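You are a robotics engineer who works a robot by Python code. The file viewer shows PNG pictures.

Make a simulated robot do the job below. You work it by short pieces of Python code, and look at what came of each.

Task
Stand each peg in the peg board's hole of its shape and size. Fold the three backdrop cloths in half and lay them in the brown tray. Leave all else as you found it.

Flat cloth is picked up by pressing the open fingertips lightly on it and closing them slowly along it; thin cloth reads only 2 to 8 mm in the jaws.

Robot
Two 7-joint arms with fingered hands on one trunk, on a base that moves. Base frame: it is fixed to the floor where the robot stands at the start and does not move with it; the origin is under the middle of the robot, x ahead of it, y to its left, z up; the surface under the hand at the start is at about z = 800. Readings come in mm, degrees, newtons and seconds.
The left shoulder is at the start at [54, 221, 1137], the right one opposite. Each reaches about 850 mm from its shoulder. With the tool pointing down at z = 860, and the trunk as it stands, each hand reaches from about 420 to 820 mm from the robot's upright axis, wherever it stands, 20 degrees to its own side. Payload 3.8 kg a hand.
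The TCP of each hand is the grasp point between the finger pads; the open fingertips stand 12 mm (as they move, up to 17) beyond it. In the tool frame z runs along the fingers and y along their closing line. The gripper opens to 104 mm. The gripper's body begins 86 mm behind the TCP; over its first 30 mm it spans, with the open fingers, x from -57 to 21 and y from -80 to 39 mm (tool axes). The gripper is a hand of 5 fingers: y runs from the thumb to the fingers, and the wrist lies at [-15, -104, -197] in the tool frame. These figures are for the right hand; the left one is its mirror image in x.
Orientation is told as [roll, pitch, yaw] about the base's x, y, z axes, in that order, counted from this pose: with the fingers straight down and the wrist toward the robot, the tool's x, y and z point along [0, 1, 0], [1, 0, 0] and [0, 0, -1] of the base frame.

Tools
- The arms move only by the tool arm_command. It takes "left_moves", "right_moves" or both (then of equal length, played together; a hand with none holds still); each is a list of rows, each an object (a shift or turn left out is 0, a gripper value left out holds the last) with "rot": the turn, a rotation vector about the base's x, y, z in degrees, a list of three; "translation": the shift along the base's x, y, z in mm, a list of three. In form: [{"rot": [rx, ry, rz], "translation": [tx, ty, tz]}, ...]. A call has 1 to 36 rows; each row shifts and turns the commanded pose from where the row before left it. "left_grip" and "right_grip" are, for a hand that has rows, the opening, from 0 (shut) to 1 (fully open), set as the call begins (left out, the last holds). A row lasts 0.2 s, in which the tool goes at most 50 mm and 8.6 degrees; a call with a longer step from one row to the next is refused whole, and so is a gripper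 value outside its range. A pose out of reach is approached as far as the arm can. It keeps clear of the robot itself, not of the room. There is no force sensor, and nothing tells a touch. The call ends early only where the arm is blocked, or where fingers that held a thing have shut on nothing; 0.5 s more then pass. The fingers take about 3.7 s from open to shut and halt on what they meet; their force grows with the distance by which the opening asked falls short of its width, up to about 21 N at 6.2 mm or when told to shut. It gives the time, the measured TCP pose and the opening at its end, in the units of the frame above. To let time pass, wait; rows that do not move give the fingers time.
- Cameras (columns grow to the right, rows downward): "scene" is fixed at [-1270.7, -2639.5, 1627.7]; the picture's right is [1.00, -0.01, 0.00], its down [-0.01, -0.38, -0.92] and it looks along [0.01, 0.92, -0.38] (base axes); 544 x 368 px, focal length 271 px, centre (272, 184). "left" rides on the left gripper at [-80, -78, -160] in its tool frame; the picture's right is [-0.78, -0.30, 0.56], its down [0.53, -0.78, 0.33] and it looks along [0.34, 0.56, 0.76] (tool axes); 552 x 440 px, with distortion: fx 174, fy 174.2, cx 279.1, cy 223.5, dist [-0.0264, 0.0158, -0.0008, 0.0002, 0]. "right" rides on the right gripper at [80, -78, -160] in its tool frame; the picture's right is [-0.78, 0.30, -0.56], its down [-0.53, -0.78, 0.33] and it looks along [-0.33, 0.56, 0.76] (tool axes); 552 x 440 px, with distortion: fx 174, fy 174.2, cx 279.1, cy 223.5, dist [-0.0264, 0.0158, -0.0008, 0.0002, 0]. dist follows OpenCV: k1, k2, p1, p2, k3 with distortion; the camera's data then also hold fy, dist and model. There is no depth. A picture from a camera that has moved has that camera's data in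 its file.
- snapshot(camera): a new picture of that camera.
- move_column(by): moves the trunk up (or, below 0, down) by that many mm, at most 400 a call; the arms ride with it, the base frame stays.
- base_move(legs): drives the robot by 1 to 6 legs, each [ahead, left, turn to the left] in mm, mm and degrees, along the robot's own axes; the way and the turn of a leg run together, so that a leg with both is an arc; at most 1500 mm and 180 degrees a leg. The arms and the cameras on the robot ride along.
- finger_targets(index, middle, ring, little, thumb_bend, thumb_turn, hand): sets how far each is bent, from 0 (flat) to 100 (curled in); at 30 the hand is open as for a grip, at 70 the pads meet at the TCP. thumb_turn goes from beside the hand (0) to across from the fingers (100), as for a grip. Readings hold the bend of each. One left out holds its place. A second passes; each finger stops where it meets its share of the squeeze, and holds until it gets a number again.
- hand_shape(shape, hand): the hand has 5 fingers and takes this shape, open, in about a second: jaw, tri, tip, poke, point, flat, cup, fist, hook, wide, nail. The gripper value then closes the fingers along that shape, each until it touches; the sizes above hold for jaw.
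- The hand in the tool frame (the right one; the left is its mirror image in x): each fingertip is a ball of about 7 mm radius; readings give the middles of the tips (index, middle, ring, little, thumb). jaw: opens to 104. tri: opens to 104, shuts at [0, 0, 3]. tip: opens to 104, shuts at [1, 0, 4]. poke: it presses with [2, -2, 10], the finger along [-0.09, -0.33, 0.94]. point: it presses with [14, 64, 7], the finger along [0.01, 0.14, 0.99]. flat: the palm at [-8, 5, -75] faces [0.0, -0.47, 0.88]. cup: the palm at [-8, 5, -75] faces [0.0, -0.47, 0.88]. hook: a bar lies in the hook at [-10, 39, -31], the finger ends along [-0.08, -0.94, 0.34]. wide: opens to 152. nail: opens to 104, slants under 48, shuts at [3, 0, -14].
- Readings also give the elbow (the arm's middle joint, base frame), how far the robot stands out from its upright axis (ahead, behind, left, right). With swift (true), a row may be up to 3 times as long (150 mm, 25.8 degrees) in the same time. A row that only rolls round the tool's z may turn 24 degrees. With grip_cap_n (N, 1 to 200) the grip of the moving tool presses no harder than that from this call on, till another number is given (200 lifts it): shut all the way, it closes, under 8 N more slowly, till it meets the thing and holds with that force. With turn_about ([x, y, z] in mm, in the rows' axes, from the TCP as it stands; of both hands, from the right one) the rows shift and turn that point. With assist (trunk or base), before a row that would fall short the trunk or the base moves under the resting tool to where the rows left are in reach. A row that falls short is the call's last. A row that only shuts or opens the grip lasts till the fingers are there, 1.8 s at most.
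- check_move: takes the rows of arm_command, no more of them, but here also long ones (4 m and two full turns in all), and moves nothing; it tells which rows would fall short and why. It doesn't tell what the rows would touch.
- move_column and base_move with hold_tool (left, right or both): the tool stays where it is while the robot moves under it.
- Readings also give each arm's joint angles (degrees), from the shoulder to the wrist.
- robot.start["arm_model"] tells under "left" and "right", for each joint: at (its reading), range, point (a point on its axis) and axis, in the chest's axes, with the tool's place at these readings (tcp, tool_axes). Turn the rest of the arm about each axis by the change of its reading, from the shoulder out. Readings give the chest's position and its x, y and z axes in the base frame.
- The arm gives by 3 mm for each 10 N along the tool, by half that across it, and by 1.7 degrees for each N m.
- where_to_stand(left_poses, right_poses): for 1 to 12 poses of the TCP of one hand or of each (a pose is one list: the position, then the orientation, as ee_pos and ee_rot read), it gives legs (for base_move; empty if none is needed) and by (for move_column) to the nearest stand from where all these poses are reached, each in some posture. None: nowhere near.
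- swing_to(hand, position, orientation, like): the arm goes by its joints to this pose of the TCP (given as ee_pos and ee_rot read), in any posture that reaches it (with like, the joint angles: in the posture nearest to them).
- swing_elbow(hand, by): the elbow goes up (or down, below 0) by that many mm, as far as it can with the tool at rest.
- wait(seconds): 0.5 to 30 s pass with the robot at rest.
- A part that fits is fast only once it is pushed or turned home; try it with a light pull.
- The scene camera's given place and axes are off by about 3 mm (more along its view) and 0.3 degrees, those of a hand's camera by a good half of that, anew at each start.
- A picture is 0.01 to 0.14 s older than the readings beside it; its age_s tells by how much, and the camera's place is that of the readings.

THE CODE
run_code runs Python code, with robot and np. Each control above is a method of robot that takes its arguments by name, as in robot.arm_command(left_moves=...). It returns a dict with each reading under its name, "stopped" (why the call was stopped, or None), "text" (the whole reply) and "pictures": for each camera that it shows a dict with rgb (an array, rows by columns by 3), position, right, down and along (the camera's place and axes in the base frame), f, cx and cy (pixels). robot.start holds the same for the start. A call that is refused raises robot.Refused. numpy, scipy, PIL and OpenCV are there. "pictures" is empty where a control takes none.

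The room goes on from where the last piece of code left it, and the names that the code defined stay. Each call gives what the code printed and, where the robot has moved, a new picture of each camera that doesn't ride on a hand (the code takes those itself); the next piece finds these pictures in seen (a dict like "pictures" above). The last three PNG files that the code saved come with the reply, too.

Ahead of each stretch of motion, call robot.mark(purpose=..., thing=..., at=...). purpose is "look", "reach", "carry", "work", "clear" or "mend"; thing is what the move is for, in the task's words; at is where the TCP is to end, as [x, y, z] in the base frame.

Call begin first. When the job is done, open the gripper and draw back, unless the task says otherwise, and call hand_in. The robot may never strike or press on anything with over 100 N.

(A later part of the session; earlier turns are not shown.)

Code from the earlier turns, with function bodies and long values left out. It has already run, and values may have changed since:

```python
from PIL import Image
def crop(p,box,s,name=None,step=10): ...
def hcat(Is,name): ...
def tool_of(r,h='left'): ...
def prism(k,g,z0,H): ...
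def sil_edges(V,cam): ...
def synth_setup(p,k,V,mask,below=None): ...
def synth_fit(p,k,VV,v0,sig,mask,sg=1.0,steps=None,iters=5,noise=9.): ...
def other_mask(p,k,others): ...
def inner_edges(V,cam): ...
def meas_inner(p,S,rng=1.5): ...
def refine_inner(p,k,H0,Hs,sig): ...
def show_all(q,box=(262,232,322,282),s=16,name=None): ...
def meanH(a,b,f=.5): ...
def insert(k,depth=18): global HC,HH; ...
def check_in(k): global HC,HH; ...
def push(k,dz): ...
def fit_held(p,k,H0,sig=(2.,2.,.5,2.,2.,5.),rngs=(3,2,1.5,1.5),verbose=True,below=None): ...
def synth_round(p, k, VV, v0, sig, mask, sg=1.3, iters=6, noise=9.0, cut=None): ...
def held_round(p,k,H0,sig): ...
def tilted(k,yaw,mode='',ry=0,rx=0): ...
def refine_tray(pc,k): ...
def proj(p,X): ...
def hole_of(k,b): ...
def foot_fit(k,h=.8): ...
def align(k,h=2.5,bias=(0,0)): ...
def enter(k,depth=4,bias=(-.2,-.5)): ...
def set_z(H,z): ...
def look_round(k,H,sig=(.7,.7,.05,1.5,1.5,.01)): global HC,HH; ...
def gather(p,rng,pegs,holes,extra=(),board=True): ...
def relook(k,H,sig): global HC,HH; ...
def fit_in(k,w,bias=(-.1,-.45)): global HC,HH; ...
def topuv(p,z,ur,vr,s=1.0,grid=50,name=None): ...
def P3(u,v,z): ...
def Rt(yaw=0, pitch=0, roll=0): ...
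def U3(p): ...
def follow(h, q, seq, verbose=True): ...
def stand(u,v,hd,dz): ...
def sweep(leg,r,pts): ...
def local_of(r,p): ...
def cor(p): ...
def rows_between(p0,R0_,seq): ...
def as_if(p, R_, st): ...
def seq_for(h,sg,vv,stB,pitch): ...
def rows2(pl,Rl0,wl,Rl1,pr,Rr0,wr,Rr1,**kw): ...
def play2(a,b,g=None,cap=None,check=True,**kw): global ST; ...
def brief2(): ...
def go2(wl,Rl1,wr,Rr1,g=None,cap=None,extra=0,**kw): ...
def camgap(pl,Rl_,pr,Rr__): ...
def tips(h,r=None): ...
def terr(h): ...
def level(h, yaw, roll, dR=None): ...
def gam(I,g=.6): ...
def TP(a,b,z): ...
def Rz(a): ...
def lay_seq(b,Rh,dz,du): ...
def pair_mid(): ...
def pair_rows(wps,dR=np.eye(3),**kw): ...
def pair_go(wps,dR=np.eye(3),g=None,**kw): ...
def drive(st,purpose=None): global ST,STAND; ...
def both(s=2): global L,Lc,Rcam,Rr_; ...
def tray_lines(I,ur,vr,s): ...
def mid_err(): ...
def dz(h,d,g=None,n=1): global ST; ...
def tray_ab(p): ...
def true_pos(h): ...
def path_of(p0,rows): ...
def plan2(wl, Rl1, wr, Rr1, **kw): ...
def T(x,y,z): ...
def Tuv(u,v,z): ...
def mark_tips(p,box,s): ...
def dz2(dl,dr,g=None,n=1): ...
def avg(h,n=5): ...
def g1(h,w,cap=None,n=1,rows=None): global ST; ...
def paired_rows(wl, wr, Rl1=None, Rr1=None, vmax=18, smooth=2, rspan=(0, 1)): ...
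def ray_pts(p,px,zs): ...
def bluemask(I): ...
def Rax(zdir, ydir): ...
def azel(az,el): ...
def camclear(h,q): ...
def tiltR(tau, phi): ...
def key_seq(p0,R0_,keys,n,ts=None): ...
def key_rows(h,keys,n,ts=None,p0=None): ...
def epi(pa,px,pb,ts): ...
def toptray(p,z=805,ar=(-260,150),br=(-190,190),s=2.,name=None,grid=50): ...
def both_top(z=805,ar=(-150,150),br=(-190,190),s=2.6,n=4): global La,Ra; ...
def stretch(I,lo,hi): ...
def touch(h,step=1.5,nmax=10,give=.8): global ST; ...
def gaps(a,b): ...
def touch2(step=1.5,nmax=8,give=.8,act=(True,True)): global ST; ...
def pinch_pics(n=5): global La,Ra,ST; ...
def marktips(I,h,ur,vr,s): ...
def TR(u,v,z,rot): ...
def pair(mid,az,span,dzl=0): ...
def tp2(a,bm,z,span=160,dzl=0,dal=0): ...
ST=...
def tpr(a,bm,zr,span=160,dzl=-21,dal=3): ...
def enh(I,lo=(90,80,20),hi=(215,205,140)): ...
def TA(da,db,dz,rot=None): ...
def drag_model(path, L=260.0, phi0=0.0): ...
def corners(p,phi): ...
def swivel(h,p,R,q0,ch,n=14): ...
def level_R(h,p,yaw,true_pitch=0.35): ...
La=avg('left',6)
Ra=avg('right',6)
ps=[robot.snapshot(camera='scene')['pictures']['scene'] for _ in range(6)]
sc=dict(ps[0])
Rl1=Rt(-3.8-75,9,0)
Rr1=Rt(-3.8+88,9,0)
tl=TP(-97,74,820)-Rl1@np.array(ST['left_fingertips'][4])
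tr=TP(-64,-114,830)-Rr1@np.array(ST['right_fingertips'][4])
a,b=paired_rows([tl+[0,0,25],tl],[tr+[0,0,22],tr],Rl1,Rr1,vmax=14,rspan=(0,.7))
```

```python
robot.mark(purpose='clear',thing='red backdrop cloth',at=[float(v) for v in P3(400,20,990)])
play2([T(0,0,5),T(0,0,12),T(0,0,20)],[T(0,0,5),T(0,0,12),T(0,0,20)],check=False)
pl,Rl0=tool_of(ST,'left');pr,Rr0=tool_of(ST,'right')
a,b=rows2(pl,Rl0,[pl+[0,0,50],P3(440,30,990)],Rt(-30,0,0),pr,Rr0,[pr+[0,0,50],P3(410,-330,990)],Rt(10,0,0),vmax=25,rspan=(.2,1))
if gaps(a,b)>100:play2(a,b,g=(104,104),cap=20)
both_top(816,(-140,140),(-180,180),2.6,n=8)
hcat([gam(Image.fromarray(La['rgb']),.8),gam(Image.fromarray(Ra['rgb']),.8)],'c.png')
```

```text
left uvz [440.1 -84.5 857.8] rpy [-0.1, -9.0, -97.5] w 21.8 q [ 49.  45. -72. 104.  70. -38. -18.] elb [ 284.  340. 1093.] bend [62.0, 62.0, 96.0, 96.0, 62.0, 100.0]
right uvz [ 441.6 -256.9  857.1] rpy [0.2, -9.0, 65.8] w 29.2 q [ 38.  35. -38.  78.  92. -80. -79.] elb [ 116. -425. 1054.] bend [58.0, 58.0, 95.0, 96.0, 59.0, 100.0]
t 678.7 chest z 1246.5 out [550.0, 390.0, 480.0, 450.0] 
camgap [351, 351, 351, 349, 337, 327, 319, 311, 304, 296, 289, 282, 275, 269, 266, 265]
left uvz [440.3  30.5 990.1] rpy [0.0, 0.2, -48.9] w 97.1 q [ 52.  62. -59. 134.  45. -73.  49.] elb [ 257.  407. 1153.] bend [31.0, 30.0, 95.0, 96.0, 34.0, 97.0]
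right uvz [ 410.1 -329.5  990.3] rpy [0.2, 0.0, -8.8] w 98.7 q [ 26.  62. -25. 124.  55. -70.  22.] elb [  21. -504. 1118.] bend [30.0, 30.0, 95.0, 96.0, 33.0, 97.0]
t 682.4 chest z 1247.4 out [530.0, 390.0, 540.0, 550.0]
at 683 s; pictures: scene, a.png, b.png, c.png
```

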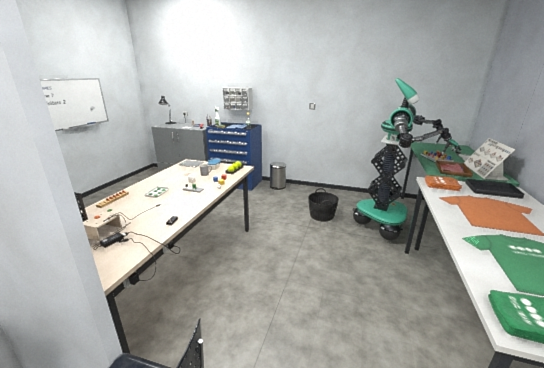

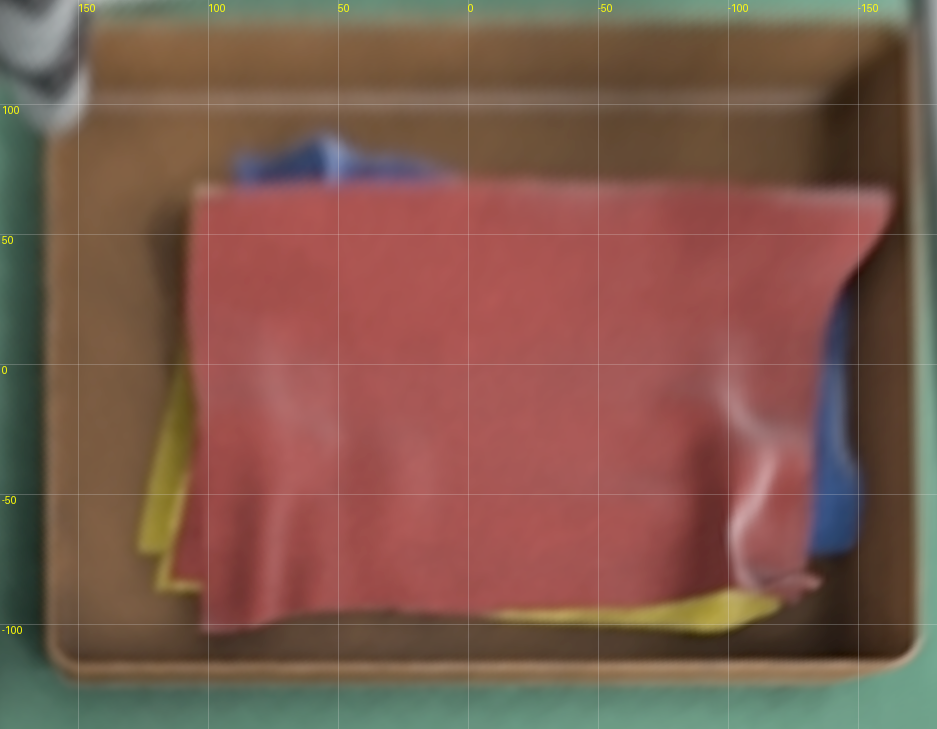

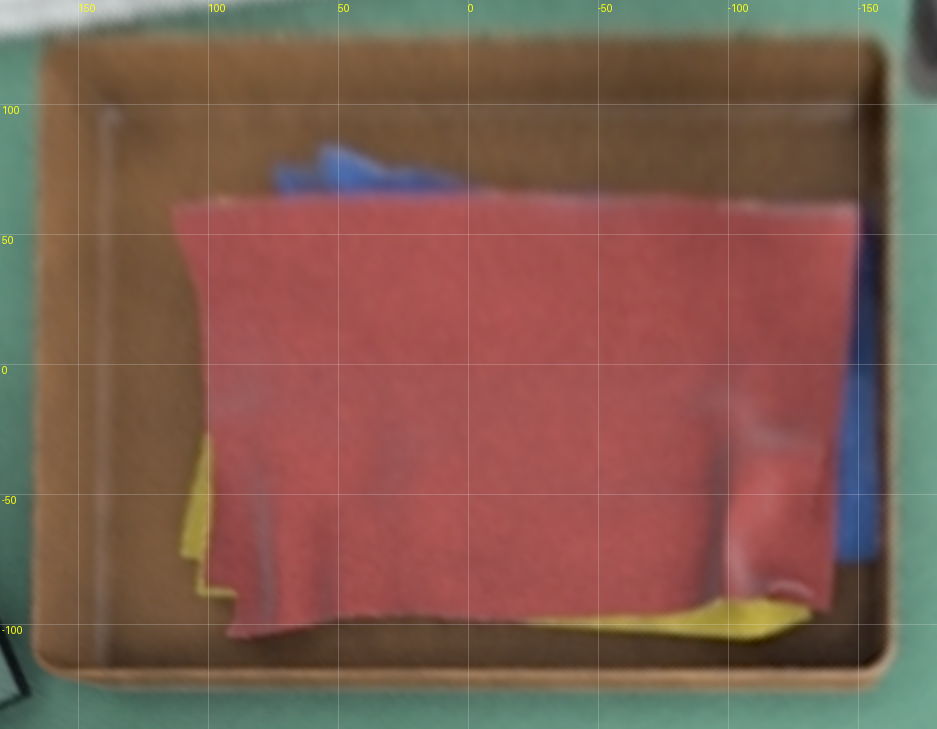

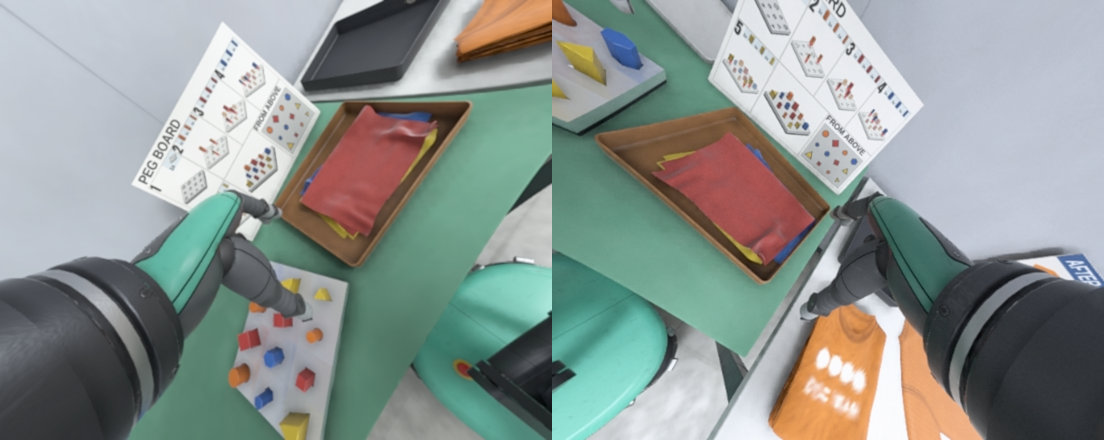

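```python
ps=[robot.snapshot(camera='scene')['pictures']['scene'] for _ in range(5)];sc=dict(ps[0]);sc['rgb']=np.mean([p['rgb'] for p in ps],0).astype(np.uint8)
s0=robot.start['pictures']['scene']
hcat([crop(s0,(395,125,544,300),4),crop(sc,(395,125,544,300),4)],'a.png')
hcat([gam(toptray(Ra,828,(-160,160),(-200,200),1.6),.8),gam(crop(La,(215,255,365,440),4),.8)],'b.png')
print(ST['left_gripper_width'],ST['right_gripper_width'],ST['time'])
```

```text
97.1 98.7 682.4
at 685 s; pictures: a.png, b.png
```

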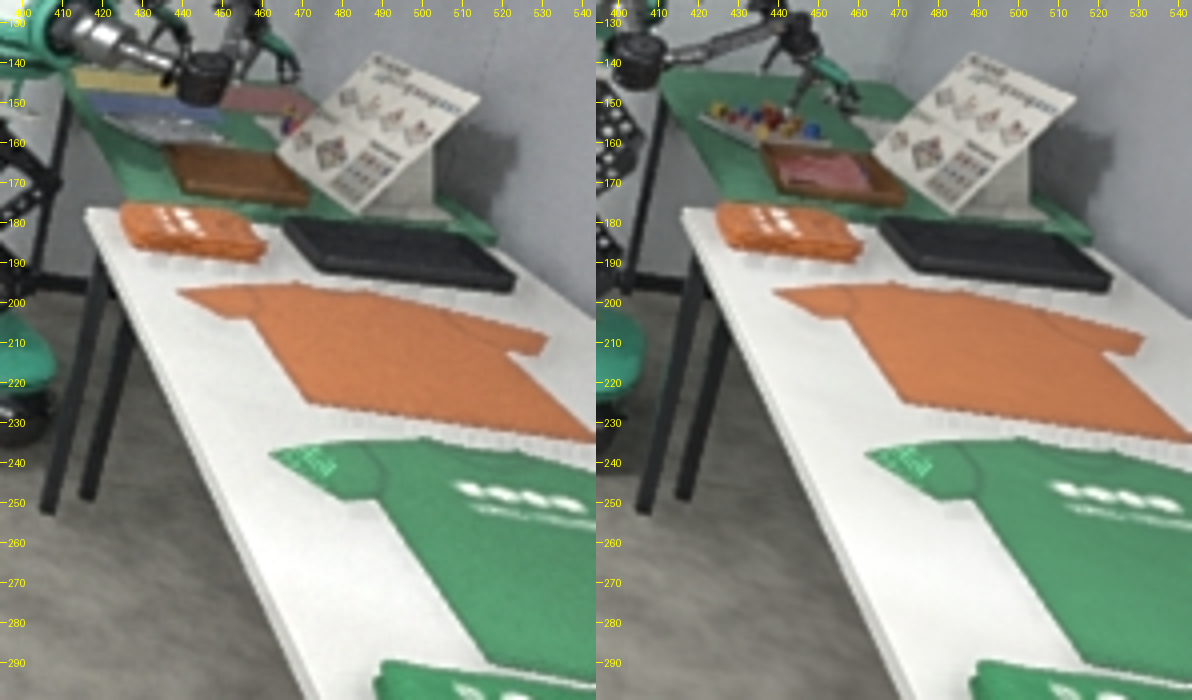

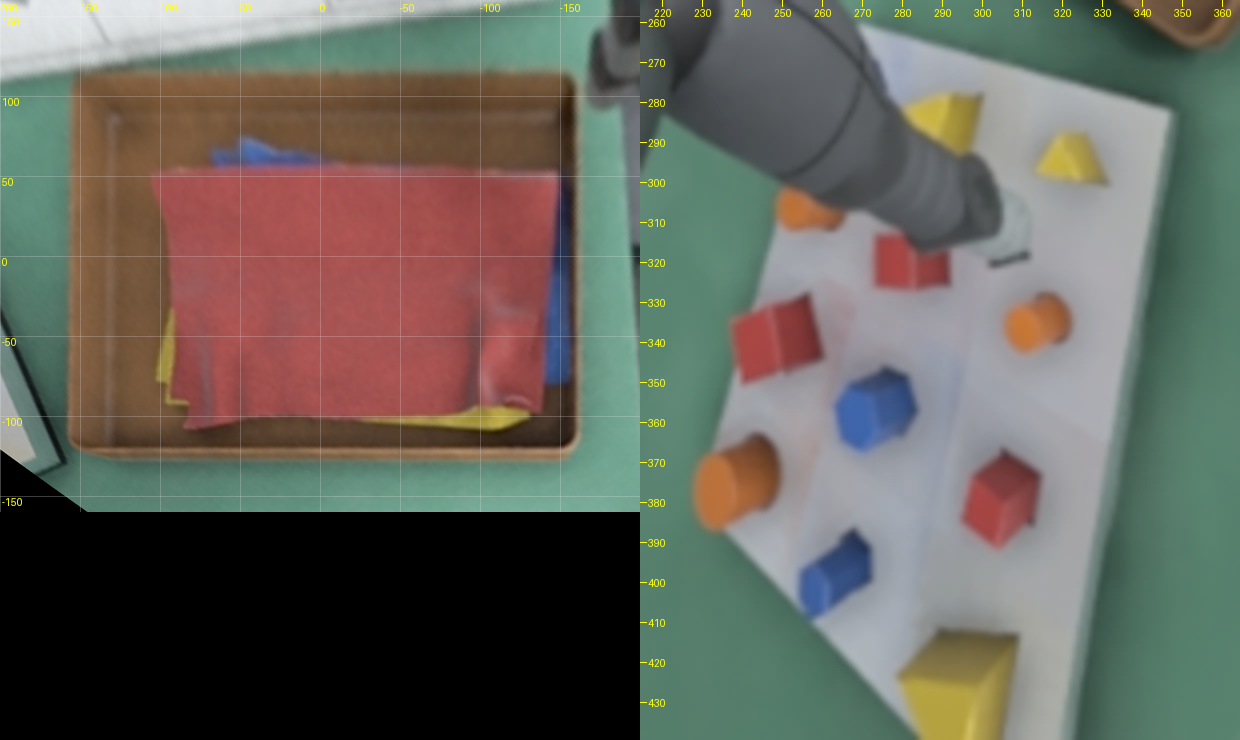

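Request:
hand_in()

```text
Handed in.
```

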